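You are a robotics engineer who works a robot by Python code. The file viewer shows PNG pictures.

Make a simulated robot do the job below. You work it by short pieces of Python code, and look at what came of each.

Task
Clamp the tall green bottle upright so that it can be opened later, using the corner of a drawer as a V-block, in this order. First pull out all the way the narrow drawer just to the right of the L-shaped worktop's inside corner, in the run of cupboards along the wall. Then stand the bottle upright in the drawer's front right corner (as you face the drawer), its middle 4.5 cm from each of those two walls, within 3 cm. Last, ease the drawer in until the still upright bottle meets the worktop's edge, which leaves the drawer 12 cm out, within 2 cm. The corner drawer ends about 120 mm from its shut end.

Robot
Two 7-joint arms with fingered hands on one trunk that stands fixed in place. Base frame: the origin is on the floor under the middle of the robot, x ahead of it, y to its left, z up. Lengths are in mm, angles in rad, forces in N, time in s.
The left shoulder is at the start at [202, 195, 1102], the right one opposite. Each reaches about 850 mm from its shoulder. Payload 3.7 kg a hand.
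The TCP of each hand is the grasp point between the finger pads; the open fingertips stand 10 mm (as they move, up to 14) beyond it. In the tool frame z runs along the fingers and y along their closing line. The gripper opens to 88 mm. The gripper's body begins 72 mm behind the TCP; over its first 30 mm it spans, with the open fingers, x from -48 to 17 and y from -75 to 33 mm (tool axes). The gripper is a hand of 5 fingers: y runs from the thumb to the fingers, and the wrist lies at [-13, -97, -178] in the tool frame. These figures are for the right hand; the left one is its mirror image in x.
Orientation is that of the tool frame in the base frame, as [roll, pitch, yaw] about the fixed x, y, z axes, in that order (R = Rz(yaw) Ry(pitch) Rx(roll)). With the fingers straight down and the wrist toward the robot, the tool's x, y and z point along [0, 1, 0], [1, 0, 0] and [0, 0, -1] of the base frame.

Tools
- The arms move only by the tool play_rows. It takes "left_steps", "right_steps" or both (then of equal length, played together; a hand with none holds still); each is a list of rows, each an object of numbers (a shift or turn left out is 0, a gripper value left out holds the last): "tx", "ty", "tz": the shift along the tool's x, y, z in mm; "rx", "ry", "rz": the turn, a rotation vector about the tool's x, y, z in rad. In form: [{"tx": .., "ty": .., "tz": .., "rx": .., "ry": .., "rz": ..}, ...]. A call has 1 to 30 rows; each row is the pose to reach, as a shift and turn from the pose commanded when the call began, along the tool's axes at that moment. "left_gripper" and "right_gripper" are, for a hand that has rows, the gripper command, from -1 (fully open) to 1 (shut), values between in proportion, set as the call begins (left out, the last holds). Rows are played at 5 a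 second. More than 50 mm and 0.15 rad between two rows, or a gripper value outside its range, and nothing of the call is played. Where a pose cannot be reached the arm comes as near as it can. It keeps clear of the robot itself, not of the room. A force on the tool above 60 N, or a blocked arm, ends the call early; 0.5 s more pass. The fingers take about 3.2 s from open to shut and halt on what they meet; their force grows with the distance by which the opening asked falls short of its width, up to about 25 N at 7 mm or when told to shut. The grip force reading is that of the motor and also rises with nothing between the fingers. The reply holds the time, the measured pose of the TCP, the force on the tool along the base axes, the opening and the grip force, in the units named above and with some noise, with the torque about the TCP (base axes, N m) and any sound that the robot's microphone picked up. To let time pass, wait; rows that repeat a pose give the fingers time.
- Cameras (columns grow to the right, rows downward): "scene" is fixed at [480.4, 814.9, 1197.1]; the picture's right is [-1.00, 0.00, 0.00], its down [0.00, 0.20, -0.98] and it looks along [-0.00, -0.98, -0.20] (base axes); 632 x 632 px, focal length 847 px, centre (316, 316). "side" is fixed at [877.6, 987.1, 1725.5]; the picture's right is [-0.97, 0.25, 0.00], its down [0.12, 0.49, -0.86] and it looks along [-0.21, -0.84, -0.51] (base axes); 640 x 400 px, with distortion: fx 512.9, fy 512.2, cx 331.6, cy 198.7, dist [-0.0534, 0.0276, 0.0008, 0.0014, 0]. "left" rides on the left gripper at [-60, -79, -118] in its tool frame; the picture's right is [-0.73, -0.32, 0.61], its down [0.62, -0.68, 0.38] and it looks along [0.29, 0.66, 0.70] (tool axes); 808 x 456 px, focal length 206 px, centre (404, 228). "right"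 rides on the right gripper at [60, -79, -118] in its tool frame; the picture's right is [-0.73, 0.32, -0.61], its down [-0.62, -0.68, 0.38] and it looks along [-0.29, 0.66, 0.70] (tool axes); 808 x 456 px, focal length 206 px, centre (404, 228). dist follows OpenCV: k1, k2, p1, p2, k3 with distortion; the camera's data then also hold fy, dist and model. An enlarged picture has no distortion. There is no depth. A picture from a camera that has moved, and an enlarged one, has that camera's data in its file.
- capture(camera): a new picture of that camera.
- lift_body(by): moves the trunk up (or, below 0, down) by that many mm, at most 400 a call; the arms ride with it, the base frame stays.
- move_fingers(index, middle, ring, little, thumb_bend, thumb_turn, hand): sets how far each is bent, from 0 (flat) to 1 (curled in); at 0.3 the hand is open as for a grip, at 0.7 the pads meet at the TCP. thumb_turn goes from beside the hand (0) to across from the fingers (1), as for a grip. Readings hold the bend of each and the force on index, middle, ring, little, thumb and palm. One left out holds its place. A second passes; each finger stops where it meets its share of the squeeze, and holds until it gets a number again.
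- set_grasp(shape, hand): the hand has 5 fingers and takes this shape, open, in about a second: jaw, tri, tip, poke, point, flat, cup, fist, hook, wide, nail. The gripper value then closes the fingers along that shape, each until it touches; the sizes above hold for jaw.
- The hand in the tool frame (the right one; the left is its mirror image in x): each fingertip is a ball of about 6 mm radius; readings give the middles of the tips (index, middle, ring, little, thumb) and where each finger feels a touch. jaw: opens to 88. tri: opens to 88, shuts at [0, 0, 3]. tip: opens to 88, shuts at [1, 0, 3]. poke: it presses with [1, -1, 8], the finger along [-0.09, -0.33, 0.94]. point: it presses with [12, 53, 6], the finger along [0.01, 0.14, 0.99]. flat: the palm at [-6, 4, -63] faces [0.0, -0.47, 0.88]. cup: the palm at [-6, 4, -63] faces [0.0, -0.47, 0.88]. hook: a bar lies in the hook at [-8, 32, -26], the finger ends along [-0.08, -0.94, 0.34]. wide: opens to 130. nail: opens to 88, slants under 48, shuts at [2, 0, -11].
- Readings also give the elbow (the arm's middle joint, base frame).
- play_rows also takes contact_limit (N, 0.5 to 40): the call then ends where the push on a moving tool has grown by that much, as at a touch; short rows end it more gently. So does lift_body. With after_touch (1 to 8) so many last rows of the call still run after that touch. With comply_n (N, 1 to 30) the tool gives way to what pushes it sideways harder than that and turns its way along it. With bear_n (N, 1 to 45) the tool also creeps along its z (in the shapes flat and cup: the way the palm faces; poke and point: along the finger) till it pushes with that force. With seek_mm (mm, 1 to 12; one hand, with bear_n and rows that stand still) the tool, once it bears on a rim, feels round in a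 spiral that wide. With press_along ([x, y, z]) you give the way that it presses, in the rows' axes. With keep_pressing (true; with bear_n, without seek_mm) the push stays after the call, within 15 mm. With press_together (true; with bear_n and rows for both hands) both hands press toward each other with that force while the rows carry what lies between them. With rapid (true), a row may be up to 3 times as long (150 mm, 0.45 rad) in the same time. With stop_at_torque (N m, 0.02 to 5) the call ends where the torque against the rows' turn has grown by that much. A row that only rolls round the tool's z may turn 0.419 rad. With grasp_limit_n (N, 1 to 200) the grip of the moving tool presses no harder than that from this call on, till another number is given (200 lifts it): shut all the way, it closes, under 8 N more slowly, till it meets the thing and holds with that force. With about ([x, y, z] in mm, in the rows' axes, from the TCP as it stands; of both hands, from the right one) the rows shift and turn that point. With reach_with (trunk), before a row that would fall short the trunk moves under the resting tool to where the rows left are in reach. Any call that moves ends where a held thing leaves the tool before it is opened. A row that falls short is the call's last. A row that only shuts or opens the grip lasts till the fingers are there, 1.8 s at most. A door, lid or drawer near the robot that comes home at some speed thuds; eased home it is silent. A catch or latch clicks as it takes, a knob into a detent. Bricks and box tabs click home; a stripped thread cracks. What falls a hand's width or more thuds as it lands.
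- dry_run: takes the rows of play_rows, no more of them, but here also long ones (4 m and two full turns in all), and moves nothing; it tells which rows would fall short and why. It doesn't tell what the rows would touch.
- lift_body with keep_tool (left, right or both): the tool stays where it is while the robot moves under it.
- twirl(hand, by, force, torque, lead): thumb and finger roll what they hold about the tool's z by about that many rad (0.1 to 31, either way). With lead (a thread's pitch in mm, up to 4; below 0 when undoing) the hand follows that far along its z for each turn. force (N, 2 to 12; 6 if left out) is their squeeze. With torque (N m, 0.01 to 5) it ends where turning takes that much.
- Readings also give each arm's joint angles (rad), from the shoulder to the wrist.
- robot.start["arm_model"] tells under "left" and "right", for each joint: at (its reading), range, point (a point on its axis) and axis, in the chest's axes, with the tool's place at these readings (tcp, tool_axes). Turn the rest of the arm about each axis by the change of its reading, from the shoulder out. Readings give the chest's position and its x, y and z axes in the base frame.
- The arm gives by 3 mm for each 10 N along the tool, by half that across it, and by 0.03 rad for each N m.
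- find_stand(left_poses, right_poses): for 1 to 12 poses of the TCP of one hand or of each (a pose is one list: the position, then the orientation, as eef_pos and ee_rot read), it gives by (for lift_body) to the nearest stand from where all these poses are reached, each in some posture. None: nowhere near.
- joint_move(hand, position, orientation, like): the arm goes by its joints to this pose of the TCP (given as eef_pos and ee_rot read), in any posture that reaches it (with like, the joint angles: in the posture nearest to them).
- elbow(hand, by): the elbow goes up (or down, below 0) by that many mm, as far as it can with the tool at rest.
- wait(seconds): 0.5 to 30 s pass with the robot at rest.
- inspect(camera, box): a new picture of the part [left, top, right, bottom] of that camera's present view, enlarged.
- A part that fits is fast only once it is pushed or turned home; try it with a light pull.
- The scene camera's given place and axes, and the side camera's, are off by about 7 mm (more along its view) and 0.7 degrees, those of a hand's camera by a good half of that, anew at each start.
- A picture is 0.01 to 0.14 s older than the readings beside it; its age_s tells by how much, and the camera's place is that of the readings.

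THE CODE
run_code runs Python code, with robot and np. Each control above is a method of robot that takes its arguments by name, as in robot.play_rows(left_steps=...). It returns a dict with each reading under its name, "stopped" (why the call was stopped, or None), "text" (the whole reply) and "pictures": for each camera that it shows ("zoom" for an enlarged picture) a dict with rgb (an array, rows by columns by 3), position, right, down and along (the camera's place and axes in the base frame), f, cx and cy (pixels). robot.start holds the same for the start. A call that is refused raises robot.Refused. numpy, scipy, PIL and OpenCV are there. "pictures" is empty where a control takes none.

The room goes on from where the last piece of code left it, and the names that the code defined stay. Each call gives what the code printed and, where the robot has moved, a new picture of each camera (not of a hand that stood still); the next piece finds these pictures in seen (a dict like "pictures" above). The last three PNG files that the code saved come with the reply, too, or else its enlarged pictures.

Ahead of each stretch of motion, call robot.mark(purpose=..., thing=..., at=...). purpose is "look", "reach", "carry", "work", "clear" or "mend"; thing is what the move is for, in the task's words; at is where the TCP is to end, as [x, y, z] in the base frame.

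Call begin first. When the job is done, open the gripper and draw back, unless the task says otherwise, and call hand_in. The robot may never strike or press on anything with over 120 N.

Request:
begin()

```text
The code runs in /workdir/runs/start0.
time: 0.0
left_eef_pos: [545.1, 174.0, 1197.9]
left_ee_rot: [-3.141, 0.0, 1.569]
left_ft_force: [0.1, 0.7, 0.0]
left_wrist_torque: [-0.04, 0.02, -0.02]
left_opening: 87.9
left_finger_force: 0.0
left_shape: jaw
left_bend: [0.3, 0.3, 0.3, 0.3, 0.3, 0.97]
left_finger forces: [0.0, 0.0, 0.0, 0.1, 0.1, 0.0]
left_fingertips: [[-4.4, 49.0, 2.2], [8.7, 50.2, 2.9], [24.0, 50.2, 0.1], [36.3, 48.9, -16.4], [0.5, -49.8, 1.4]]
left_joint angles: [2.423, 0.862, -0.927, 2.108, 1.574, -2.011, 1.176]
left_elbow: [419.0, 432.7, 1189.9]
right_eef_pos: [477.6, -260.9, 1226.8]
right_ee_rot: [-3.141, 0.0, 1.572]
right_ft_force: [-0.4, -1.1, 0.9]
right_wrist_torque: [0.02, 0.02, 0.01]
right_opening: 87.8
right_finger_force: 0.1
right_shape: jaw
right_bend: [0.3, 0.3, 0.3, 0.3, 0.3, 0.97]
right_finger forces: [0.1, 0.1, 0.0, 0.1, 0.1, 0.0]
right_fingertips: [[4.7, 48.8, 2.3], [-9.2, 49.3, 3.1], [-23.4, 50.0, 0.6], [-35.5, 48.5, -16.2], [0.4, -49.2, 1.5]]
right_joint angles: [2.628, 1.166, -0.96, 2.138, -1.335, 2.011, -2.131]
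right_elbow: [327.0, -492.1, 1192.6]
trunk travel left (down, up): [-128.0, 288.0]
chest position: [184.4, -1.9, 1111.7]
chest axes: [[0.8571, 0.0002, -0.5152], [-0.0002, 1.0, 0.0], [0.5152, 0.0001, 0.8571]]
at 0 s; pictures: scene, right, left, side
```

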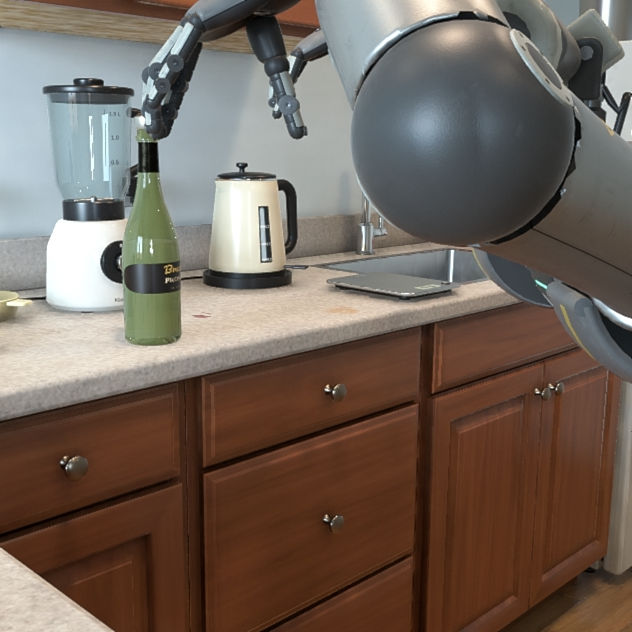

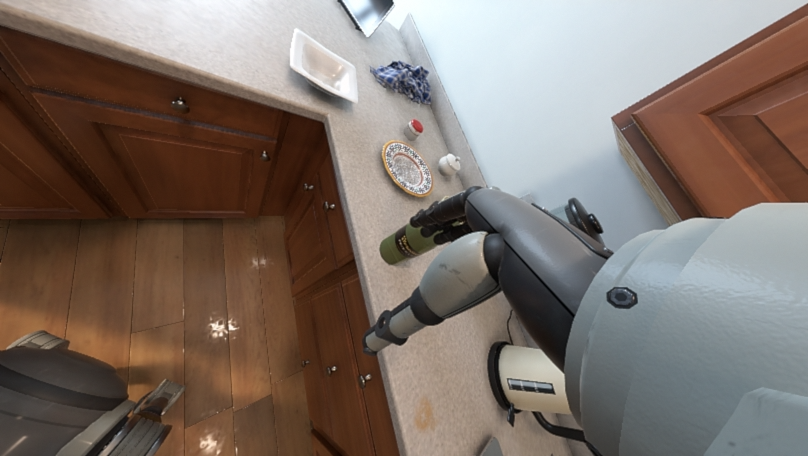

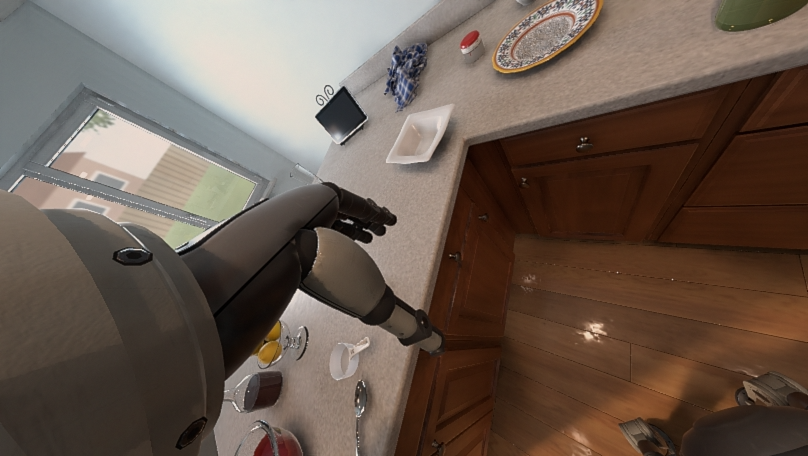

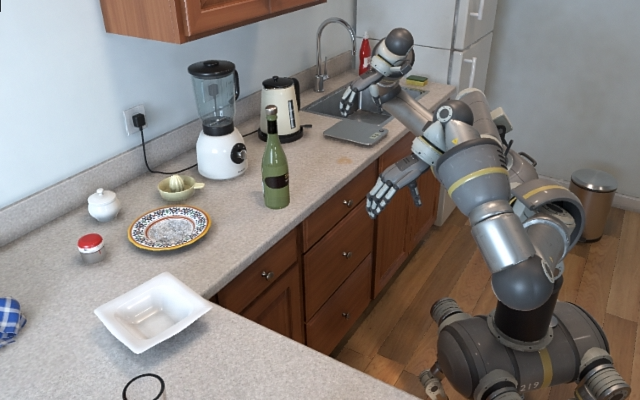

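```python
import json
S=robot.start
print(S.keys())
for k,p in S['pictures'].items():
    print(k,{a:(np.round(b,4).tolist() if not isinstance(b,str) else b) for a,b in p.items() if a!='rgb'})
print(json.dumps(S['arm_model'],default=lambda o:np.array(o).tolist()))
from PIL import Image
for k in ['left','right','side']:
    im=Image.fromarray(S['pictures'][k]['rgb']); im=im.resize((im.width*2,im.height*2),Image.LANCZOS); im.save(k+'0.png')
```

```text
dict_keys(['stopped', 'text', 'time', 'left_eef_pos', 'left_ee_rot', 'left_ft_force', 'left_wrist_torque', 'left_opening', 'left_finger_force', 'left_shape', 'left_bend', 'left_finger forces', 'left_fingertips', 'left_joint angles', 'left_elbow', 'right_eef_pos', 'right_ee_rot', 'right_ft_force', 'right_wrist_torque', 'right_opening', 'right_finger_force', 'right_shape', 'right_bend', 'right_finger forces', 'right_fingertips', 'right_joint angles', 'right_elbow', 'trunk travel left (down, up)', 'chest position', 'chest axes', 'pictures', 'arm_model'])
scene {'position': [480.4, 814.9, 1197.1], 'right': [-1.0, 0.0049, 0.0], 'down': [0.001, 0.1968, -0.9804], 'along': [-0.0048, -0.9804, -0.1968], 'f': 846.9, 'cx': 316.0, 'cy': 316.0, 'age_s': 0.063}
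right {'position': [398.4, -202.0, 1345.6], 'right': [0.3239, -0.7256, 0.6071], 'down': [-0.6806, -0.6244, -0.3833], 'along': [0.6572, -0.289, -0.6961], 'f': 205.8, 'cx': 404.0, 'cy': 228.0, 'age_s': 0.088}
left {'position': [467.3, 113.4, 1317.2], 'right': [-0.322, -0.7264, -0.6071], 'down': [-0.6819, 0.6228, -0.3835], 'along': [0.6567, 0.2906, -0.6959], 'f': 205.8, 'cx': 404.0, 'cy': 228.0, 'age_s': 0.084}
side {'position': [877.6, 987.1, 1725.5], 'right': [-0.9692, 0.2463, 0.0], 'down': [0.1244, 0.4895, -0.8631], 'along': [-0.2126, -0.8365, -0.505], 'f': 512.9, 'cx': 331.6, 'cy': 198.7, 'fy': 512.2, 'dist': [-0.0534, 0.0276, 0.0008, 0.0014, 0.0], 'model': 'radial', 'age_s': 0.09}
{"left": {"at": [2.42287, 0.86149, -0.92712, 2.10766, 1.57499, -2.0101, 1.1767], "range": [[-1.15192, 2.96706], [-0.40143, 2.56563], [-2.56563, 2.56563], [0.03491, 2.51327], [-2.86234, 2.86234], [-2.00713, 2.00713], [-3.00197, 3.00197]], "point": [[20.0, 125.0, 0.0], [20.0, 195.0, 0.0], [62.8, 270.8, 48.9], [161.1, 431.9, 188.7], [145.4, 361.3, 261.7], [90.3, 186.8, 362.3], [141.3, 186.8, 341.7]], "axis": [[0.0, -1.0, 0.0], [-0.7527, 0.0, 0.6584], [-0.4288, -0.7589, -0.4902], [0.9019, -0.3909, -0.1838], [0.264, 0.8357, -0.4815], [-0.3457, -0.3841, -0.8561], [-0.9273, -0.0002, 0.3744]], "slides": [false, false, false, false, false, false, false], "tcp": [264.9, 174.2, 259.8], "tool_axes": [[-0.0002, 1.0, -0.0001], [0.8571, 0.0002, 0.5152], [0.5152, 0.0, -0.8571]]}, "right": {"at": [2.62847, 1.16588, -0.95976, 2.13855, -1.33518, 2.00992, -2.13192], "range": [[-1.15192, 2.96706], [-0.40143, 2.56563], [-2.56563, 2.56563], [0.03491, 2.51327], [-2.86234, 2.86234], [-2.00713, 2.00713], [-3.00197, 3.00197]], "point": [[20.0, -125.0, 0.0], [20.0, -195.0, 0.0], [39.3, -286.8, 34.3], [80.5, -491.2, 142.4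], [62.2, -433.9, 225.7], [17.6, -273.8, 352.3], [68.5, -273.8, 331.7]], "axis": [[0.0, -1.0, 0.0], [0.8712, 0.0, -0.4909], [0.1934, -0.9191, 0.3433], [-0.9724, -0.226, -0.0573], [-0.2139, 0.7663, 0.6058], [-0.3174, 0.532, -0.785], [0.9271, 0.0002, -0.3748]], "slides": [false, false, false, false, false, false, false], "tcp": [192.2, -261.2, 249.7], "tool_axes": [[-0.0002, 1.0, 0.0], [0.8573, 0.0002, 0.5149], [0.5149, 0.0001, -0.8573]]}}
at 0 s; pictures: left0.png, right0.png, side0.png
```

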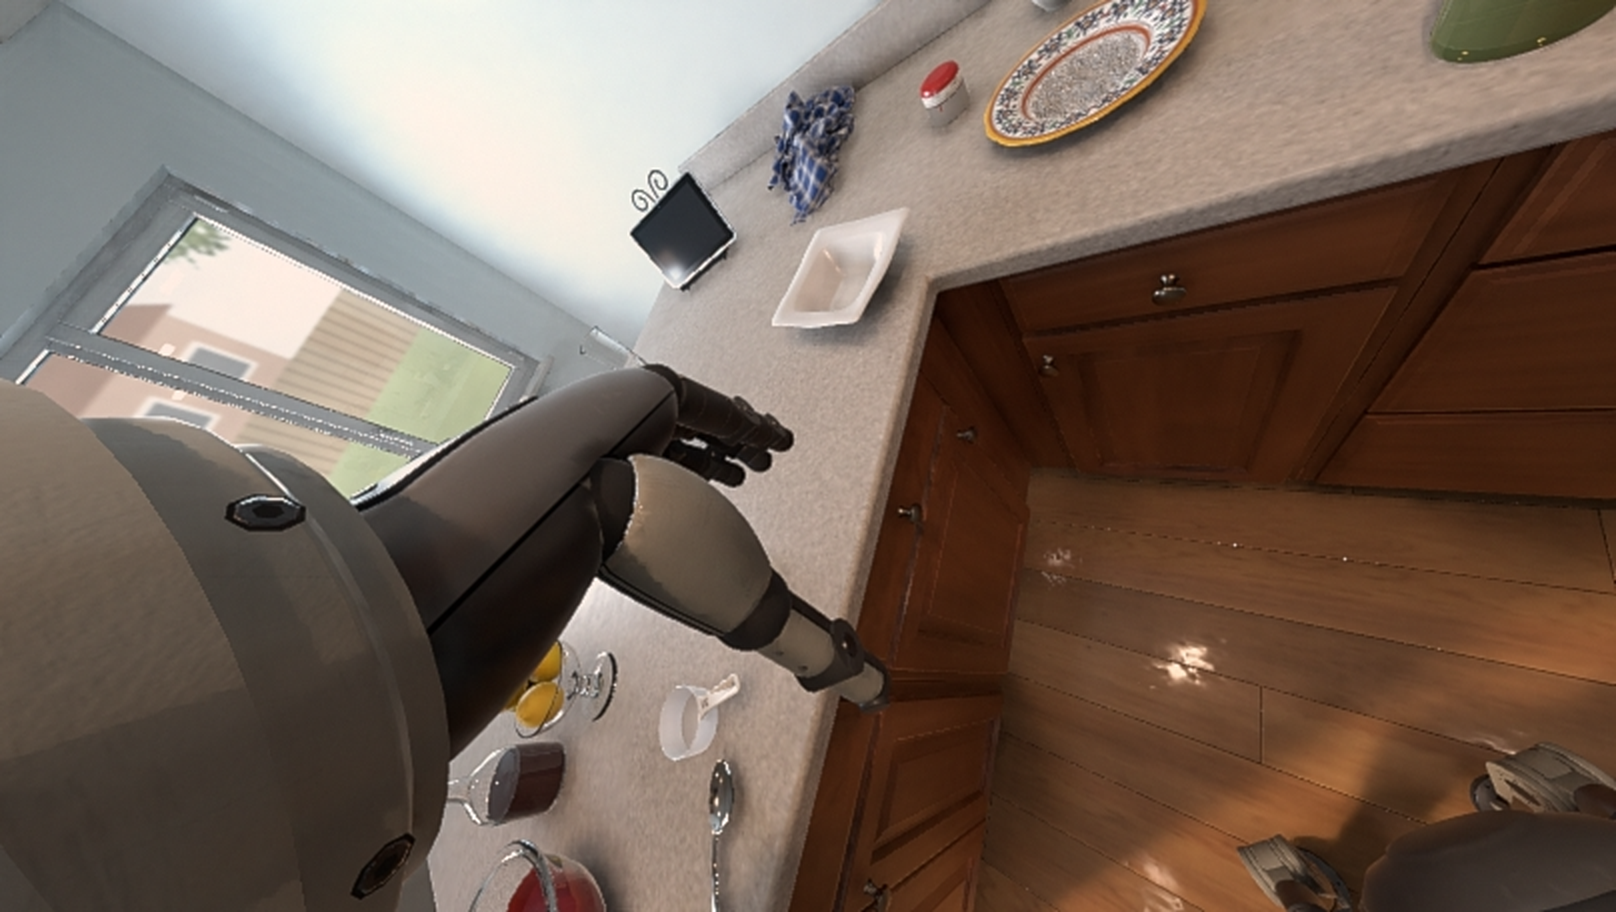

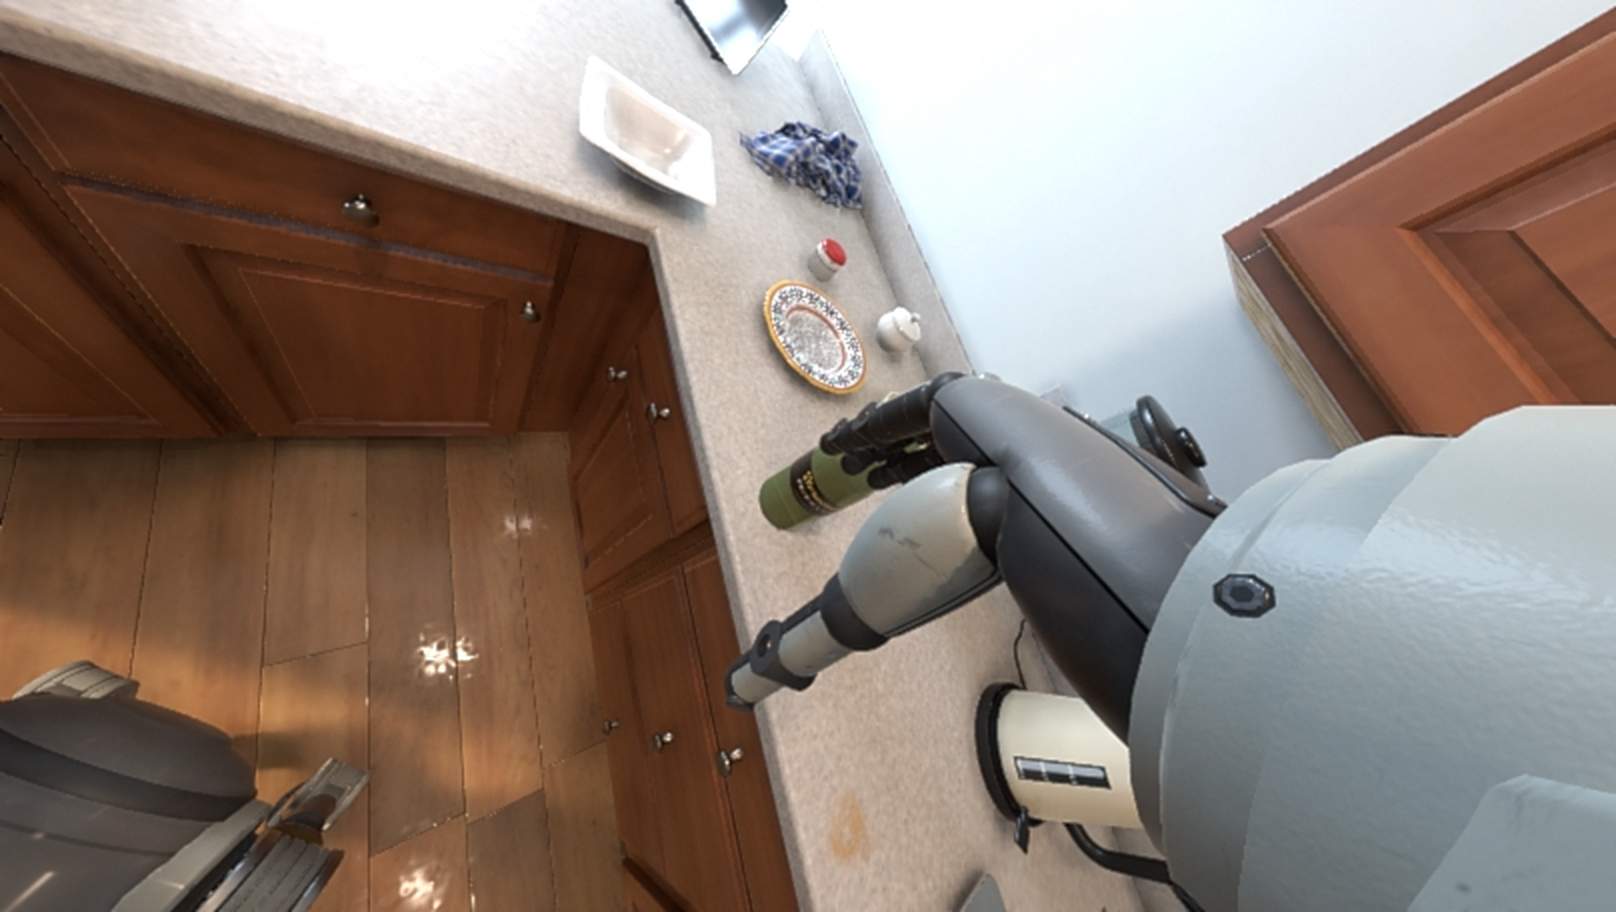

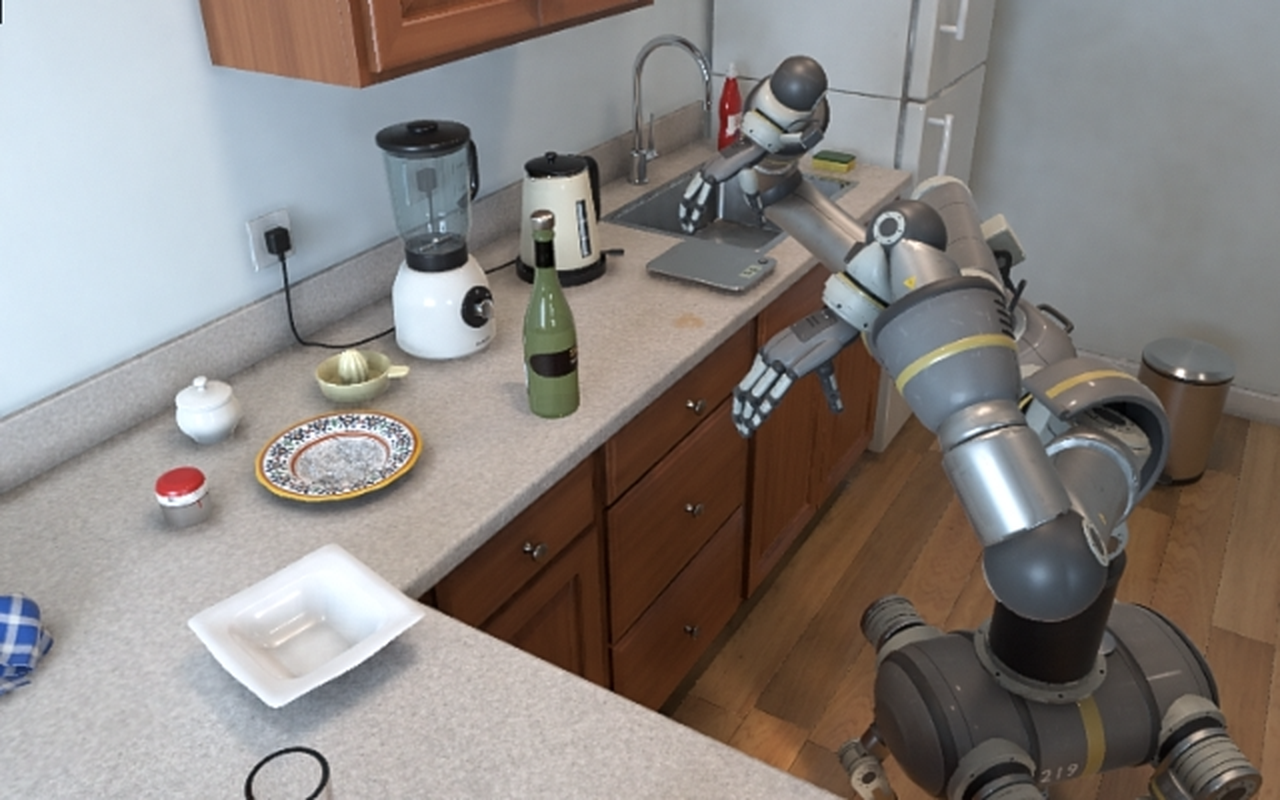

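```python
import cv2
from scipy.spatial.transform import Rotation as Rot
def ray(p,u,v):
    if 'dist' in p:
        K=np.array([[p['f'],0,p['cx']],[0,p.get('fy',p['f']),p['cy']],[0,0,1]])
        x,y=cv2.undistortPoints(np.array([[[u,v]]],float),K,np.array(p['dist']))[0,0]
    else:
        x,y=(u-p['cx'])/p['f'],(v-p['cy'])/p['f']
    d=np.array(p['right'])*x+np.array(p['down'])*y+np.array(p['along'])
    return np.array(p['position'],float),d/np.linalg.norm(d)
def proj(p,X):
    X=np.array(X,float)-np.array(p['position'])
    c=np.stack([X@np.array(p['right']),X@np.array(p['down']),X@np.array(p['along'])],-1)
    x,y=c[...,0]/c[...,2],c[...,1]/c[...,2]
    if 'dist' in p:
        k1,k2,p1,p2,k3=p['dist'];r2=x*x+y*y;k=1+k1*r2+k2*r2**2+k3*r2**3
        x,y=x*k+2*p1*x*y+p2*(r2+2*x*x),y*k+p1*(r2+2*y*y)+2*p2*x*y
    return np.stack([p['cx']+p['f']*x,p['cy']+p.get('fy',p['f'])*y],-1)
def tri(obs):
    A=np.zeros((3,3));b=np.zeros(3);rs=[ray(*o) for o in obs]
    for o,d in rs:
        M=np.eye(3)-np.outer(d,d);A+=M;b+=M@o
    X=np.linalg.solve(A,b)
    return X.round(1),[round(float(np.linalg.norm(np.cross(X-o,d))),1) for o,d in rs]
def onz(p,u,v,z):
    o,d=ray(p,u,v);return o+d*(z-o[2])/d[2]
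P=S['pictures']
print('knob',tri([(P['scene'],77,467),(P['left'],584.5,147),(P['right'],326,205.5),(P['side'],269,276)]))
print('knob2',tri([(P['scene'],339,392),(P['right'],362,381),(P['side'],350,204)]))
print('knob3',tri([(P['scene'],337,523),(P['right'],329,371),(P['side'],349,255)]))
print('corner',tri([(P['left'],465,140),(P['right'],328,115.5),(P['side'],203,294)]))
def zoom(cam,box,name):
    r=robot.inspect(camera=cam,box=box);p=r['pictures']['zoom'];Image.fromarray(p['rgb']).save(name+'.png');print(name,p['rgb'].shape,p['f'],p['cx'],p['cy']);return p
z1=zoom('scene',[0,360,240,600],'z1')
z2=zoom('scene',[30,110,280,360],'z2')
z3=zoom('side',[215,95,335,215],'z3')
```

```text
knob (array([ 769.3, -166.7,  807.4]), [4.2, 1.9, 2.3, 5.5])
knob2 (array([ 437.5, -493.7,  806.8]), [3.0, 3.7, 5.8])
knob3 (array([ 438.3, -495. ,  582. ]), [1.8, 3.7, 5.3])
corner (array([ 9.496e+02, -6.000e-01,  9.122e+02]), [5.9, 7.0, 4.9])
z1 (632, 632, 3) 2230.1 832.1 -115.9
z2 (632, 632, 3) 2140.9 723.0 520.8
z3 (397, 640, 3) 1685.0 507.1 343.0
at 0 s; pictures: z1.png, z2.png, z3.png
```

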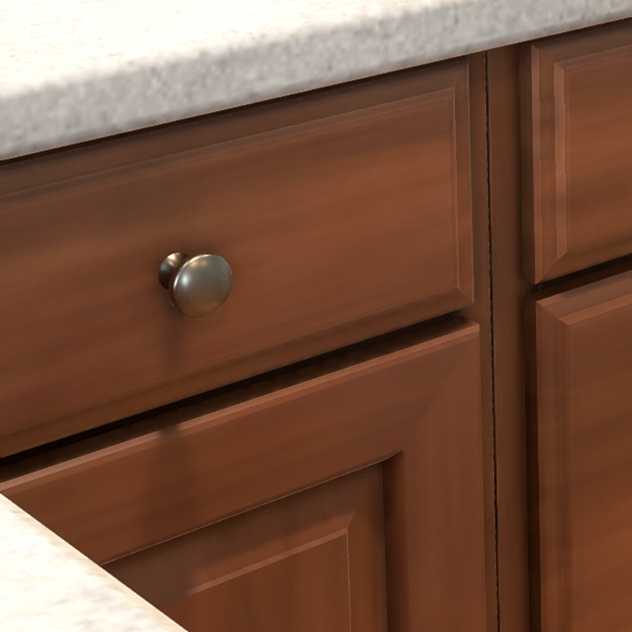

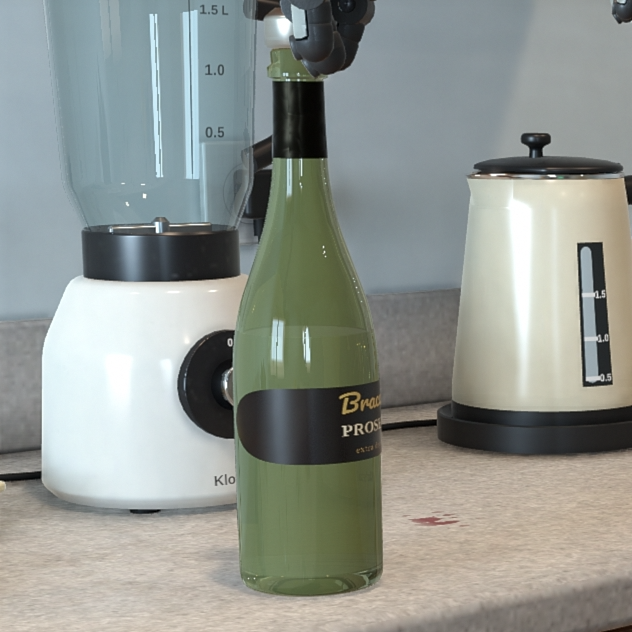

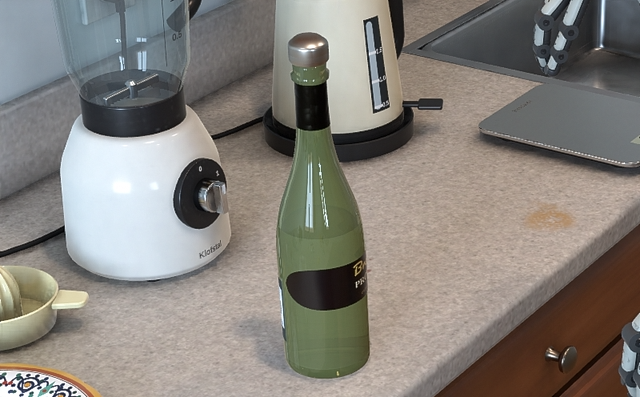

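```python
z4=zoom('left',[450,60,750,230],'z4')
z5=zoom('right',[250,90,430,320],'z5')
z6=zoom('side',[180,180,400,340],'z6')
```

```text
z4 (456, 808, 3) 552.1 -121.7 450.6
z5 (456, 808, 3) 408.1 530.9 273.6
z6 (397, 640, 3) 1259.9 423.6 46.3
at 0 s; pictures: z4.png, z5.png, z6.png
```

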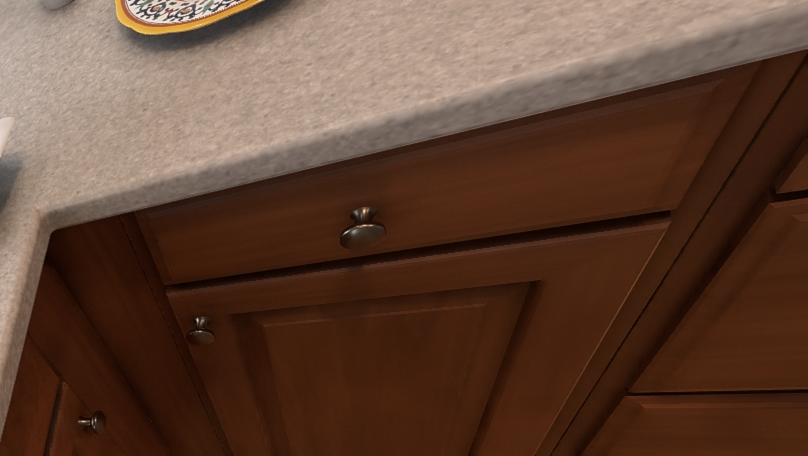

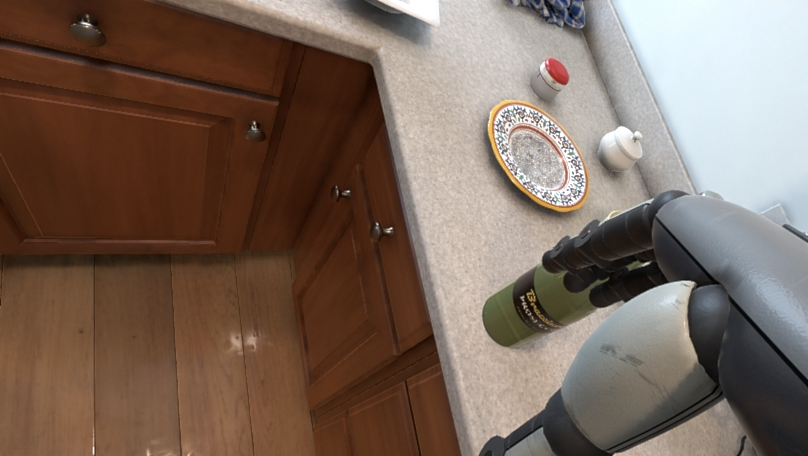

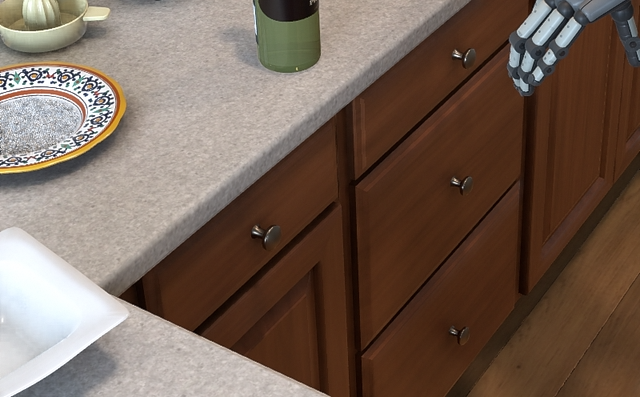

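```python
from PIL import ImageDraw
print(z4.keys(), z4['along'],z6['along'])
F={}
F['knob']=tri([(z1,203,285),(z4,362,236),(z5,376,232),(z6,272,237)])
F['knob2']=tri([(P['scene'],339,392),(P['right'],362,381),(z6,470,57)])
F['knob3']=tri([(P['scene'],337,523),(P['right'],329,371),(z6,467,185)])
F['dknob']=tri([(z4,200,337),(z5,335,193)])
F['pknob']=tri([(z4,99,422),(z5,255,135)])
F['pknob2']=tri([(P['left'],458,257),(z5,86,35)])
F['timer']=tri([(P['left'],469.5,39.5),(z5,557,71),(P['side'],90.5,241)])
F['doorTR']=tri([(z1,479,325),(z4,669,222),(z6,341,206)])
F['dr2TL']=tri([(z1,537,302),(z4,771,204),(z6,356,187)])
for k in F: print(k,F[k])
def crop(cam,X,half=20,out=200,cur=None):
    p=(cur or P)[cam];u,v=proj(p,X);H,W=p['rgb'].shape[:2]
    if not(0<u<W and 0<v<H): return None
    hw=max(half,W/12);hh=max(half,H/12)
    l=min(max(u-hw,0),W-2*hw);t=min(max(v-hh,0),H-2*hh)
    z=robot.inspect(camera=cam,box=[int(l),int(t),int(l+2*hw),int(t+2*hh)])['pictures']['zoom']
    uu,vv=proj(z,X);s=z['f']/p['f'];k=out/(2*half*s)
    M=np.array([[k,0,out/2-k*uu],[0,k,out/2-k*vv]])
    q=dict(z);q['rgb']=cv2.warpAffine(z['rgb'],M,(out,out),flags=cv2.INTER_CUBIC);q['f']=z['f']*k;q['cx']=k*z['cx']+M[0,2];q['cy']=k*z['cy']+M[1,2]
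    q.pop('fy',None);q.pop('dist',None)
    return q
cams=['scene','side','left','right']
C={}
names=list(F)
for k in names:
    for c in cams:
        C[k,c]=crop(c,F[k][0],half=20,out=200)
def montage(keys,fn):
    im=Image.new('RGB',(200*len(keys),800));d=ImageDraw.Draw(im)
    for i,k in enumerate(keys):
        for j,c in enumerate(cams):
            if C[k,c] is not None:
                im.paste(Image.fromarray(C[k,c]['rgb']),(200*i,200*j));d.text((200*i+2,200*j+2),k+' '+c,fill=(0,255,255))
                d.point([(200*i+100+a,200*j+100+b) for a,b in [(0,0),(1,0),(-1,0),(0,1),(0,-1)]],fill=(0,255,0))
    im.save(fn)
montage(names[:5],'m1.png');montage(names[5:],'m2.png')
```

```text
dict_keys(['position', 'right', 'down', 'along', 'f', 'cx', 'cy', 'age_s', 'rgb']) [ 0.6567  0.2906 -0.6959] [-0.2126 -0.8365 -0.505 ]
knob (array([ 767.9, -167.5,  805.1]), [4.5, 3.5, 4.2, 5.5])
knob2 (array([ 436.9, -493. ,  808.7]), [1.4, 3.8, 4.8])
knob3 (array([ 438. , -494.7,  582.2]), [2.0, 4.1, 5.9])
dknob (array([880.9, -63.9, 656. ]), [1.2, 1.2])
pknob (array([872.3,  90.4, 655.5]), [0.6, 0.6])
pknob2 (array([742.2, 222. , 791.2]), [0.5, 0.5])
timer (array([1222.3, -218.3,  967.6]), [5.7, 4.4, 4.3])
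doorTR (array([ 662.8, -300.1,  732.8]), [1.9, 4.7, 6.2])
dr2TL (array([ 635.9, -333. ,  732.9]), [1.4, 3.8, 5.0])
at 0 s; pictures: m1.png, m2.png
```

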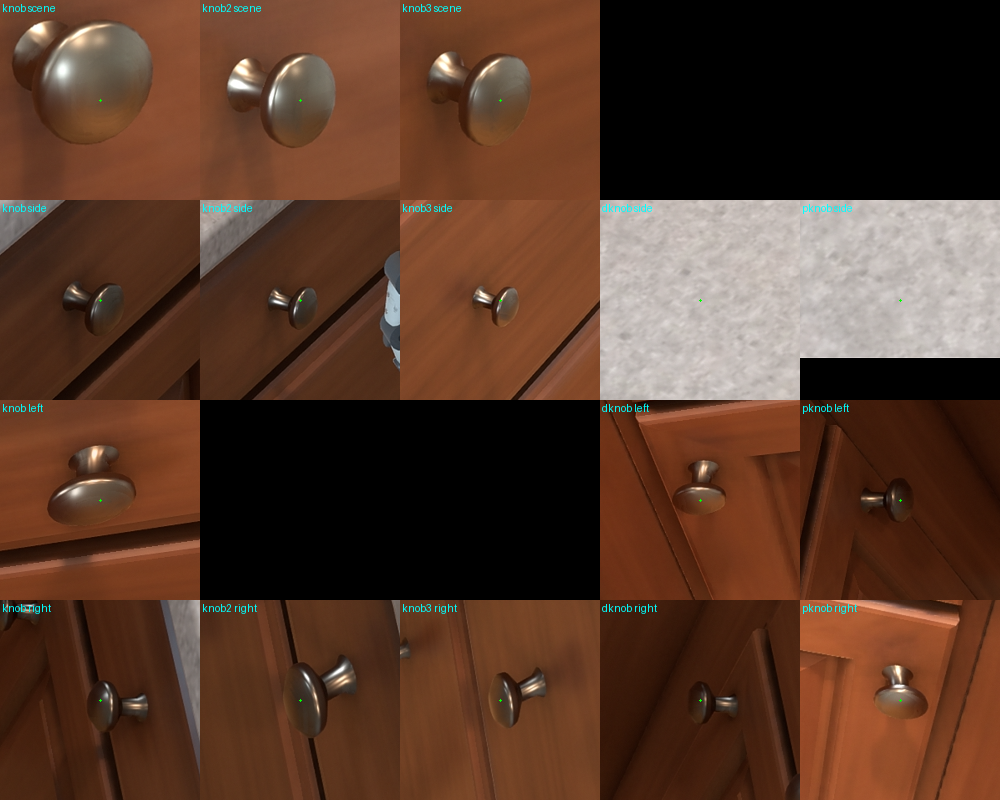

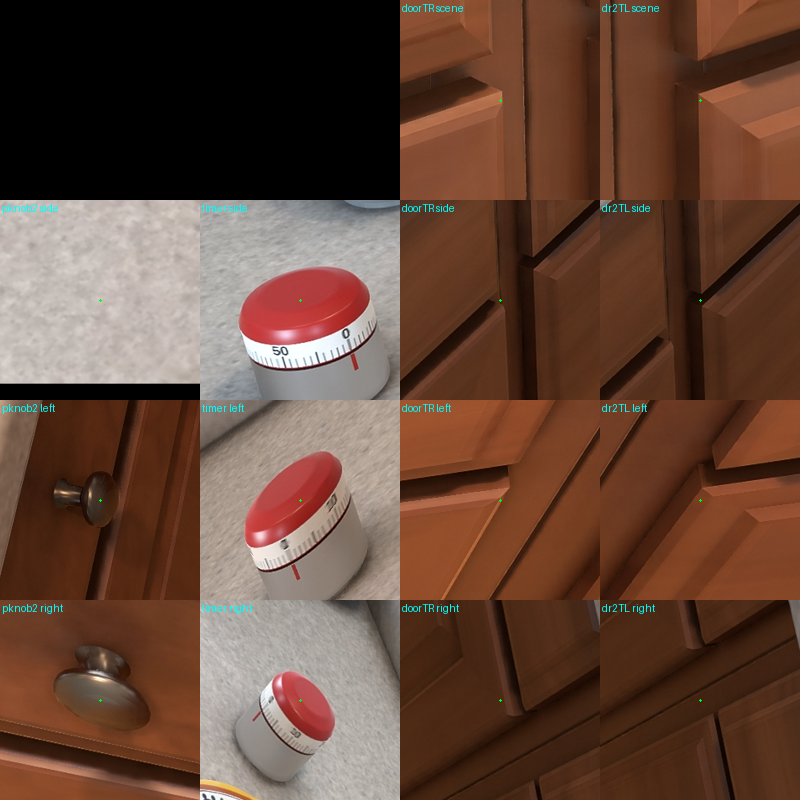

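```python
from scipy.optimize import least_squares
OB={'knob':dict(scene=(93,82),side=(104,109),left=(92,100),right=(103,106)),
'knob2':dict(scene=(98,100),side=(103,108),right=(105,100)),
'knob3':dict(scene=(94,99),side=(106,106),right=(104,100)),
'dknob':dict(left=(99,98),right=(101,103)),
'pknob':dict(left=(100,99),right=(101,103)),
'pknob2':dict(left=(101,99),right=(101,99)),
'timer':dict(side=(104,95),left=(92,90),right=(106,104)),
'tmark':dict(side=(156,170),left=(98,179),right=(54,120)),
'doorTR':dict(scene=(102,92),side=(105,107),left=(107,88),right=(107,115)),
'dr2TL':dict(scene=(100,95),side=(103,110),left=(100,88),right=(116,115))}
for c in cams: C['tmark',c]=C['timer',c]
F['tmark']=(F['timer'][0]+[-25,15,-35],)
def corr(p,c6):
    # c6: shift and turn in the camera's own axes
    q=dict(p);A=np.array([p['right'],p['down'],p['along']],float).T
    A2=A@Rot.from_rotvec(c6[3:]).as_matrix()
    q['position']=np.array(p['position'])+A@c6[:3];q['right'],q['down'],q['along']=A2.T
    return q
nm=list(OB)
SIG={'scene':[4,4,7,.007,.007,.007],'side':[4,4,7,.007,.007,.007],'left':[2.4,2.4,4,.004,.004,.004],'right':[2.4,2.4,4,.004,.004,.004]}
def res(x):
    cc={c:x[6*i:6*i+6] for i,c in enumerate(cams)};th=x[24];X={k:x[25+3*i:28+3*i] for i,k in enumerate(nm)}
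    r=[]
    for k in nm:
        for c,uv in OB[k].items(): r+=list((proj(corr(C[k,c],cc[c]),X[k])-uv)/1.5)
    for c in cams: r+=list(cc[c]/SIG[c])
    n=np.array([-np.sin(th),np.cos(th),0]);a=np.array([np.cos(th),np.sin(th),0])
    for k in ['knob2','knob3','dknob']: r.append((X[k]-X['knob'])@n/.5)
    r+=[(X['knob2']-X['knob'])[2]/.5,(X['knob2']-X['knob3'])@a/.5,(X['doorTR']-X['dr2TL'])[2]/.7,(X['doorTR']-X['dr2TL'])@n/.7,(X['dknob']-X['pknob'])[2]/1]
    return np.array(r)
x0=np.r_[np.zeros(24),.78,np.concatenate([F[k][0] for k in nm])]
sol=least_squares(res,x0,x_scale=np.r_[np.concatenate([SIG[c] for c in cams]),.01,np.ones(3*len(nm))])
x=sol.x;CC={c:x[6*i:6*i+6] for i,c in enumerate(cams)};th=x[24];X={k:x[25+3*i:28+3*i] for i,k in enumerate(nm)}
np.set_printoptions(suppress=True,precision=3,linewidth=160)
print(sol.cost,np.degrees(th));print(CC)
cov=np.linalg.inv(sol.jac.T@sol.jac);print('sd',np.sqrt(np.diag(cov))[24:28])
N=np.array([-np.sin(th),np.cos(th),0]);A=np.array([np.cos(th),np.sin(th),0]);Z=np.array([0,0,1.])
K0=X['knob'].copy();O=K0*[1,1,0]
def loc(p): p=np.array(p)-O;return np.array([p@A,p@N,p[2]])
def wor(a,n,z): return O+a*A+n*N+z*Z
for k in nm: print(k,X[k].round(1),loc(X[k]).round(1))
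print(res(x).round(1))
```

```text
36.07079703665488 45.04968106195522
{'scene': array([ 0.045,  3.277,  1.384, -0.003, -0.003, -0.01 ]), 'side': array([ 0.377, -0.628,  1.829,  0.   , -0.004,  0.002]), 'left': array([ 0.111,  0.271, -0.044,  0.002,  0.002,  0.006]), 'right': array([ 0.84 , -0.855, -1.697,  0.002, -0.001, -0.002])}
sd [0.003 2.83  2.525 3.611]
knob [ 771.2 -169.4  799. ] [  0.   0. 799.]
knob2 [ 439.6 -501.3  799. ] [-469.2    0.2  799. ]
knob3 [ 439.9 -501.4  572. ] [-469.    -0.1  572. ]
dknob [876.7 -63.9 660.7] [149.2  -0.1 660.7]
pknob [867.9  89.3 660.7] [251.4 114.3 660.7]
pknob2 [737.6 219.1 799.5] [251.2 298.3 799.5]
timer [1225.1 -221.8  971.2] [ 283.6 -358.2  971.2]
tmark [1204.8 -198.   937.9] [ 286.1 -327.1  937.9]
doorTR [ 665.5 -313.3  720.2] [-176.5  -26.9  720.2]
dr2TL [ 638.3 -344.5  720.7] [-217.8  -29.7  720.7]
[ 0.2 -0.   0.7  0.7 -0.5 -0.6  0.5  0.3 -0.1  0.   0.  -0.1  0.3 -0.4  0.1 -0.4 -0.1  1.2  0.1  0.6  0.1 -0.1 -0.6 -0.1  0.1 -0.  -0.  -0.1 -0.1 -0.2 -0.1
  0.1  0.4  0.6 -0.2  0.2  1.4 -0.2 -0.5 -0.6  0.3 -0.1 -1.2  0.1 -0.6  0.5 -1.2 -0.3  0.1 -0.3  3.8  0.6  0.4 -0.1  0.6 -1.6  0.2  1.  -4.  -1.1  0.   0.8
  0.2 -0.4 -0.4 -1.5  0.1 -0.2  0.3  0.  -0.6  0.3  0.   0.1 -0.   0.4  0.4  1.5  0.3 -0.4 -0.4  0.5 -0.3 -0.5  0.4 -0.2 -0.2 -0.1 -0.3 -0.7  4.1  0.1]
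at 0 s; pictures: none, as the robot has not moved
```

```python
OB['doorTR'].pop('right');OB['dr2TL'].pop('right')
sol=least_squares(res,x,loss='soft_l1',x_scale=np.r_[np.concatenate([SIG[c] for c in cams]),.01,np.ones(3*len(nm))])
x=sol.x;CC={c:x[6*i:6*i+6] for i,c in enumerate(cams)};th=x[24];X={k:x[25+3*i:28+3*i] for i,k in enumerate(nm)}
print(sol.cost,np.degrees(th));print(CC)
N=np.array([-np.sin(th),np.cos(th),0]);A=np.array([np.cos(th),np.sin(th),0]);K0=X['knob'].copy();O=K0*[1,1,0]
for k in nm: print(k,X[k].round(1),loc(X[k]).round(1))
def cz(p,c): return corr(p,CC[c])
def onn(p,u,v,n):
    o,d=ray(p,u,v);return o+d*(n-(o-O)@N)/(d@N)
def ona(p,u,v,a):
    o,d=ray(p,u,v);return o+d*(a-(o-O)@A)/(d@A)
print('knob base',loc(tri([(cz(C['knob','scene'],'scene'),43,57),(cz(C['knob','side'],'side'),75,96),(cz(C['knob','left'],'left'),93,59),(cz(C['knob','right'],'right'),141,106)])[0]))
b=tri([(cz(z2,'scene'),299,157),(cz(z3,'side'),312,122)]);print('bottle neck',b,loc(b[0]))
B=b[0]
print('robot',loc([0,0,0]),'Lsh',loc([202,195,1102]),'Rsh',loc([202,-195,1102]))
def onv(p,u,v,Bp):
    o,d=ray(p,u,v);h=(Bp-o)*[1,1,0];h/=np.linalg.norm(h);return o+d*((Bp-o)@h)/(d@h)
q=cz(z2,'scene')
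for (ul,ur,v) in [(241,383,572),(237,381,450),(234,379,365),(241,368,300),(259,346,240),(272,330,185),(273,327,157),(273,325,85)]:
    l,r_=onv(q,ul,v,B),onv(q,ur,v,B);print(v,np.linalg.norm(l-r_).round(1),((l+r_)/2).round(1))
q=cz(z3,'side')
for (ul,ur,v) in [(285,370,355),(277,363,235),(295,329,122),(288,329,46)]:
    l,r_=onv(q,ul,v,B),onv(q,ur,v,B);print(v,np.linalg.norm(l-r_).round(1),((l+r_)/2).round(1))
q=cz(z1,'scene')
print('drawer TR',loc(onn(q,469,61,-26)),'BR',loc(onn(q,474,304,-26)))
q=cz(z4,'left')
print('drawer BL',loc(onn(q,166,286,-26)),'BR',loc(onn(q,674,209,-26)))
print('corner low',loc(tri([(cz(z4,'left'),50,232),(cz(z5,'right'),371,64)])[0]))
print('corner top',loc(tri([(cz(z4,'left'),38,209),(cz(z5,'right'),382,46)])[0]))
print('knob dia',np.linalg.norm(onn(cz(C['knob','scene'],'scene'),100,20,0)-onn(cz(C['knob','scene'],'scene'),88,144,0)))
```

```text
12.238054166624337 44.96675861307034
{'scene': array([-0.298,  3.042,  0.281, -0.003, -0.002, -0.01 ]), 'side': array([ 0.226, -0.485,  1.016,  0.   , -0.003,  0.002]), 'left': array([ 0.457,  0.135, -0.08 ,  0.001,  0.001,  0.008]), 'right': array([ 0.555, -0.813, -2.018,  0.001, -0.002, -0.001])}
knob [ 770.5 -168.8  798.8] [  0.    0.  798.8]
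knob2 [ 438.5 -500.3  798.9] [-469.2    0.1  798.9]
knob3 [ 438.7 -500.3  571.8] [-469.1   -0.1  571.8]
dknob [876.3 -63.2 659.9] [149.4  -0.1 659.9]
pknob [867.8  90.  659.9] [251.7 114.4 659.9]
pknob2 [737.2 219.6 799.7] [250.9 298.3 799.7]
timer [1224.6 -222.   970.3] [ 283.7 -358.6  970.3]
tmark [1204.1 -197.8  937.1] [ 286.3 -327.   937.1]
doorTR [ 664.4 -311.4  720.6] [-175.9  -25.9  720.6]
dr2TL [ 637.4 -342.6  720.9] [-217.   -28.9  720.9]
knob base [  0.341 -22.157 799.7  ]
bottle neck (array([ 711. , -374.6, 1152.5]), [0.4, 0.4]) [-187.561 -103.584 1152.5  ]
robot [-425.877  663.913    0.   ] Lsh [-145.152  659.127 1102.   ] Rsh [-420.764  383.195 1102.   ]
572 79.5 [ 710.5 -374.7  918.9]
450 79.7 [ 710.2 -374.8  989.4]
365 79.6 [ 710.2 -374.7 1037.6]
300 69.2 [ 710.3 -374.7 1073.9]
240 47.2 [ 710.6 -374.7 1107. ]
185 31.3 [ 710.6 -374.7 1137.1]
157 29.1 [ 710.7 -374.7 1152.2]
85 27.8 [ 710.1 -374.8 1190.9]
355 79.4 [ 710.6 -374.5  917.3]
235 77.1 [ 710.1 -374.5 1043.1]
122 29.3 [ 710.7 -374.6 1152.7]
46 34.5 [ 709.4 -374.4 1222. ]
drawer TR [-173.511  -26.     867.917] BR [-173.044  -26.     733.073]
drawer BL [174.14  -26.    735.098] BR [-174.036  -26.     735.875]
corner low [255.884 -13.099 875.8  ]
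corner top [256.452 -16.635 911.1  ]
knob dia 31.384037521908205
at 0 s; pictures: none, as the robot has not moved
```

```python
from scipy.spatial.transform import Slerp
def Rm(rpy): return Rot.from_euler('xyz',rpy).as_matrix()
def rpy(R): return Rot.from_matrix(R).as_euler('xyz')
def pose(r,h): return np.array(r[h+'_eef_pos'],float),Rm(r[h+'_ee_rot'])
def rows(p0,R0,poses):
    out=[]
    for p,R in poses:
        t=R0.T@(p-p0);w=Rot.from_matrix(R0.T@R).as_rotvec()
        out.append(dict(zip(['tx','ty','tz','rx','ry','rz'],map(float,np.r_[t,w]))))
    return out
def RLk(pitch,roll):
    z=-N*np.cos(pitch)-Z*np.sin(pitch);up=np.cross(z,A);up*=np.sign(up[2])
    y=up*np.cos(roll)+A*np.sin(roll);return np.array([np.cross(y,z),y,z]).T
def RRb(psi,pitch=0):
    d=np.array([np.cos(psi),np.sin(psi),0]);y=np.cross(d,Z);z=d*np.cos(pitch)-Z*np.sin(pitch);return np.array([np.cross(y,z),y,z]).T
def bez(pts,s):
    pts=[np.array(p,float) for p in pts]
    while len(pts)>1: pts=[a*(1-s)+b*s for a,b in zip(pts,pts[1:])]
    return pts[0]
def ease(t,k=.25):
    t=min(max(t,0),1);v=1/(1-k)
    return v*t*t/(2*k) if t<k else (1-v*(1-t)**2/(2*k) if t>1-k else v*(t-k/2))
def path(pts,R0,R1,n,rend=1.):
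    sl=Slerp([0,1],Rot.from_matrix([R0,R1]))
    return [(bez(pts,ease(i/n)),sl(ease(i/n/rend)).as_matrix()) for i in range(1,n+1)]
def steps(p0,R0,ps):
    ps=[(p0,R0)]+ps
    return max(np.linalg.norm(a[0]-b[0]) for a,b in zip(ps,ps[1:])),max(Rot.from_matrix(a[1].T@b[1]).magnitude() for a,b in zip(ps,ps[1:]))
AM=S['arm_model']
def fk(h,q,st):
    m=AM[h];R=np.eye(3);t=np.zeros(3);pts=[]
    for i in range(7):
        p=np.array(m['point'][i]);ax=np.array(m['axis'][i]);ax=ax/np.linalg.norm(ax)
        pts.append(R@p+t);Ri=Rot.from_rotvec(ax*(q[i]-m['at'][i])).as_matrix();t=t+R@(p-Ri@p);R=R@Ri
    Cx=np.array(st['chest axes']).T;c=np.array(st['chest position'])
    return Cx@(R@np.array(m['tcp'])+t)+c,Cx@R@np.array(m['tool_axes']).T,np.array(pts)@Cx.T+c
def ik(h,p,R,q0,st):
    lo,hi=np.array(AM[h]['range']).T;q0=np.clip(q0,lo+1e-3,hi-1e-3)
    def f(q):
        a,b,_=fk(h,q,st);return np.r_[(a-p),300*Rot.from_matrix(b.T@R).as_rotvec(),2*(q-q0),1.*((q-(lo+hi)/2)/((hi-lo)/2))**3]
    s=least_squares(f,q0,bounds=(lo,hi));return s.x,np.linalg.norm(s.fun[:6])
print(fk('left',S['left_joint angles'],S)[0],S['left_eef_pos'])
pL,RL0=pose(S,'left');pR,RR0=pose(S,'right')
d2r=np.radians
for pit,rol in [(15,45),(15,90),(15,120)]:
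    RL=RLk(d2r(pit),d2r(rol));pre=wor(0,45,799+8)
    ps=path([pL,wor(20,190,900),pre],RL0,RL,18,.9)
    ps2=ps+[(wor(0,n,799),RL) for n in [-7,50,100,150,200,250,300,350,400,450,500]]
    print(pit,rol,steps(pL,RL0,ps))
    q=np.array(S['left_joint angles'])
    for i,(p,R) in enumerate(ps2):
        q,e=ik('left',p,R,q,S)
        if i in(9,18,22,26,28): print(i,q.round(2),round(e,1),loc(fk('left',q,S)[2][3]).round())
    print(robot.dry_run(left_steps=rows(pL,RL0,ps2))['text'])
```

```text
[ 545.284  172.775 1197.969] [545.1, 174.0, 1197.9]
15 45 (np.float64(48.370755770525605), 0.10777093020522162)
9 [ 1.6   0.65 -1.45  2.23 -0.19 -1.23  1.98] 0.0 [155. 609. 966.]
18 [ 1.3   0.   -1.35  1.05 -1.33 -0.84  2.88] 0.0 [ -2. 473. 864.]
22 [ 0.97  0.56 -1.3   1.85 -1.36 -0.94  2.66] 0.0 [ 53. 672. 834.]
26 [ 0.69  1.06 -1.37  2.18 -1.67 -1.14  2.91] 0.0 [ 72. 830. 916.]
28 [ 1.49  1.11 -2.57  2.2  -1.69 -1.73  3.  ] 0.9 [142. 780. 986.]
every row is in reach
left fingertips at the last pose, as now bent (base frame): [[448.0, 199.0, 836.0], [455.0, 207.0, 827.0], [458.0, 218.0, 818.0], [450.0, 236.0, 812.0], [387.0, 166.0, 765.0]]
15 90 (np.float64(48.370755770525605), 0.12321024100094456)
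9 [ 1.69  0.59 -1.42  2.22  0.15 -1.45  2.36] 0.0 [156. 581. 984.]
18 [ 1.2  -0.08 -1.11  1.21 -0.74 -0.94  2.79] 0.0 [-34. 470. 849.]
22 [ 0.74  0.37 -0.99  2.01 -0.8  -1.04  2.58] 0.0 [-21. 671. 792.]
26 [ 0.14  0.83 -0.73  2.41 -1.08 -0.9   2.86] 0.0 [-35. 875. 873.]
28 [-0.54  0.3   0.06  2.45 -1.38 -0.08  3.  ] 0.2 [-264.  917.  926.]
every row is in reach
left fingertips at the last pose, as now bent (base frame): [[455.0, 217.0, 804.0], [453.0, 220.0, 790.0], [449.0, 225.0, 778.0], [434.0, 236.0, 769.0], [383.0, 149.0, 799.0]]
15 120 (np.float64(48.370755770525605), 0.146569828813803)
9 [ 1.75  0.56 -1.38  2.18  0.44 -1.5   2.6 ] 0.0 [ 159.  569. 1002.]
18 [ 1.19 -0.14 -0.96  1.26 -0.37 -1.06  2.82] 0.0 [-46. 459. 853.]
22 [ 0.69  0.24 -0.81  2.09 -0.42 -1.21  2.6 ] 0.0 [-57. 652. 780.]
26 [ 0.02  0.61 -0.47  2.51 -0.47 -0.92  2.65] 8.4 [-102.  867.  844.]
28 [-0.51  0.67 -0.07  2.51 -0.65 -0.48  2.9 ] 24.5 [-152.  953.  945.]
left hand would fall short: row 27, 28, 29 (row 27: joint 4 at its end (1 is at the shoulder); short by 19.0 mm and 0.0 rad; the last pose is in reach with the trunk moved by 50.0 mm; with reach_with the robot looks for a place from which the rows are in reach)
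left fingertips at the last pose, as now bent (base frame): [[447.0, 219.0, 780.0], [441.0, 216.0, 767.0], [432.0, 216.0, 756.0], [413.0, 223.0, 751.0], [392.0, 149.0, 824.0]]
at 0 s; pictures: scene, side
```

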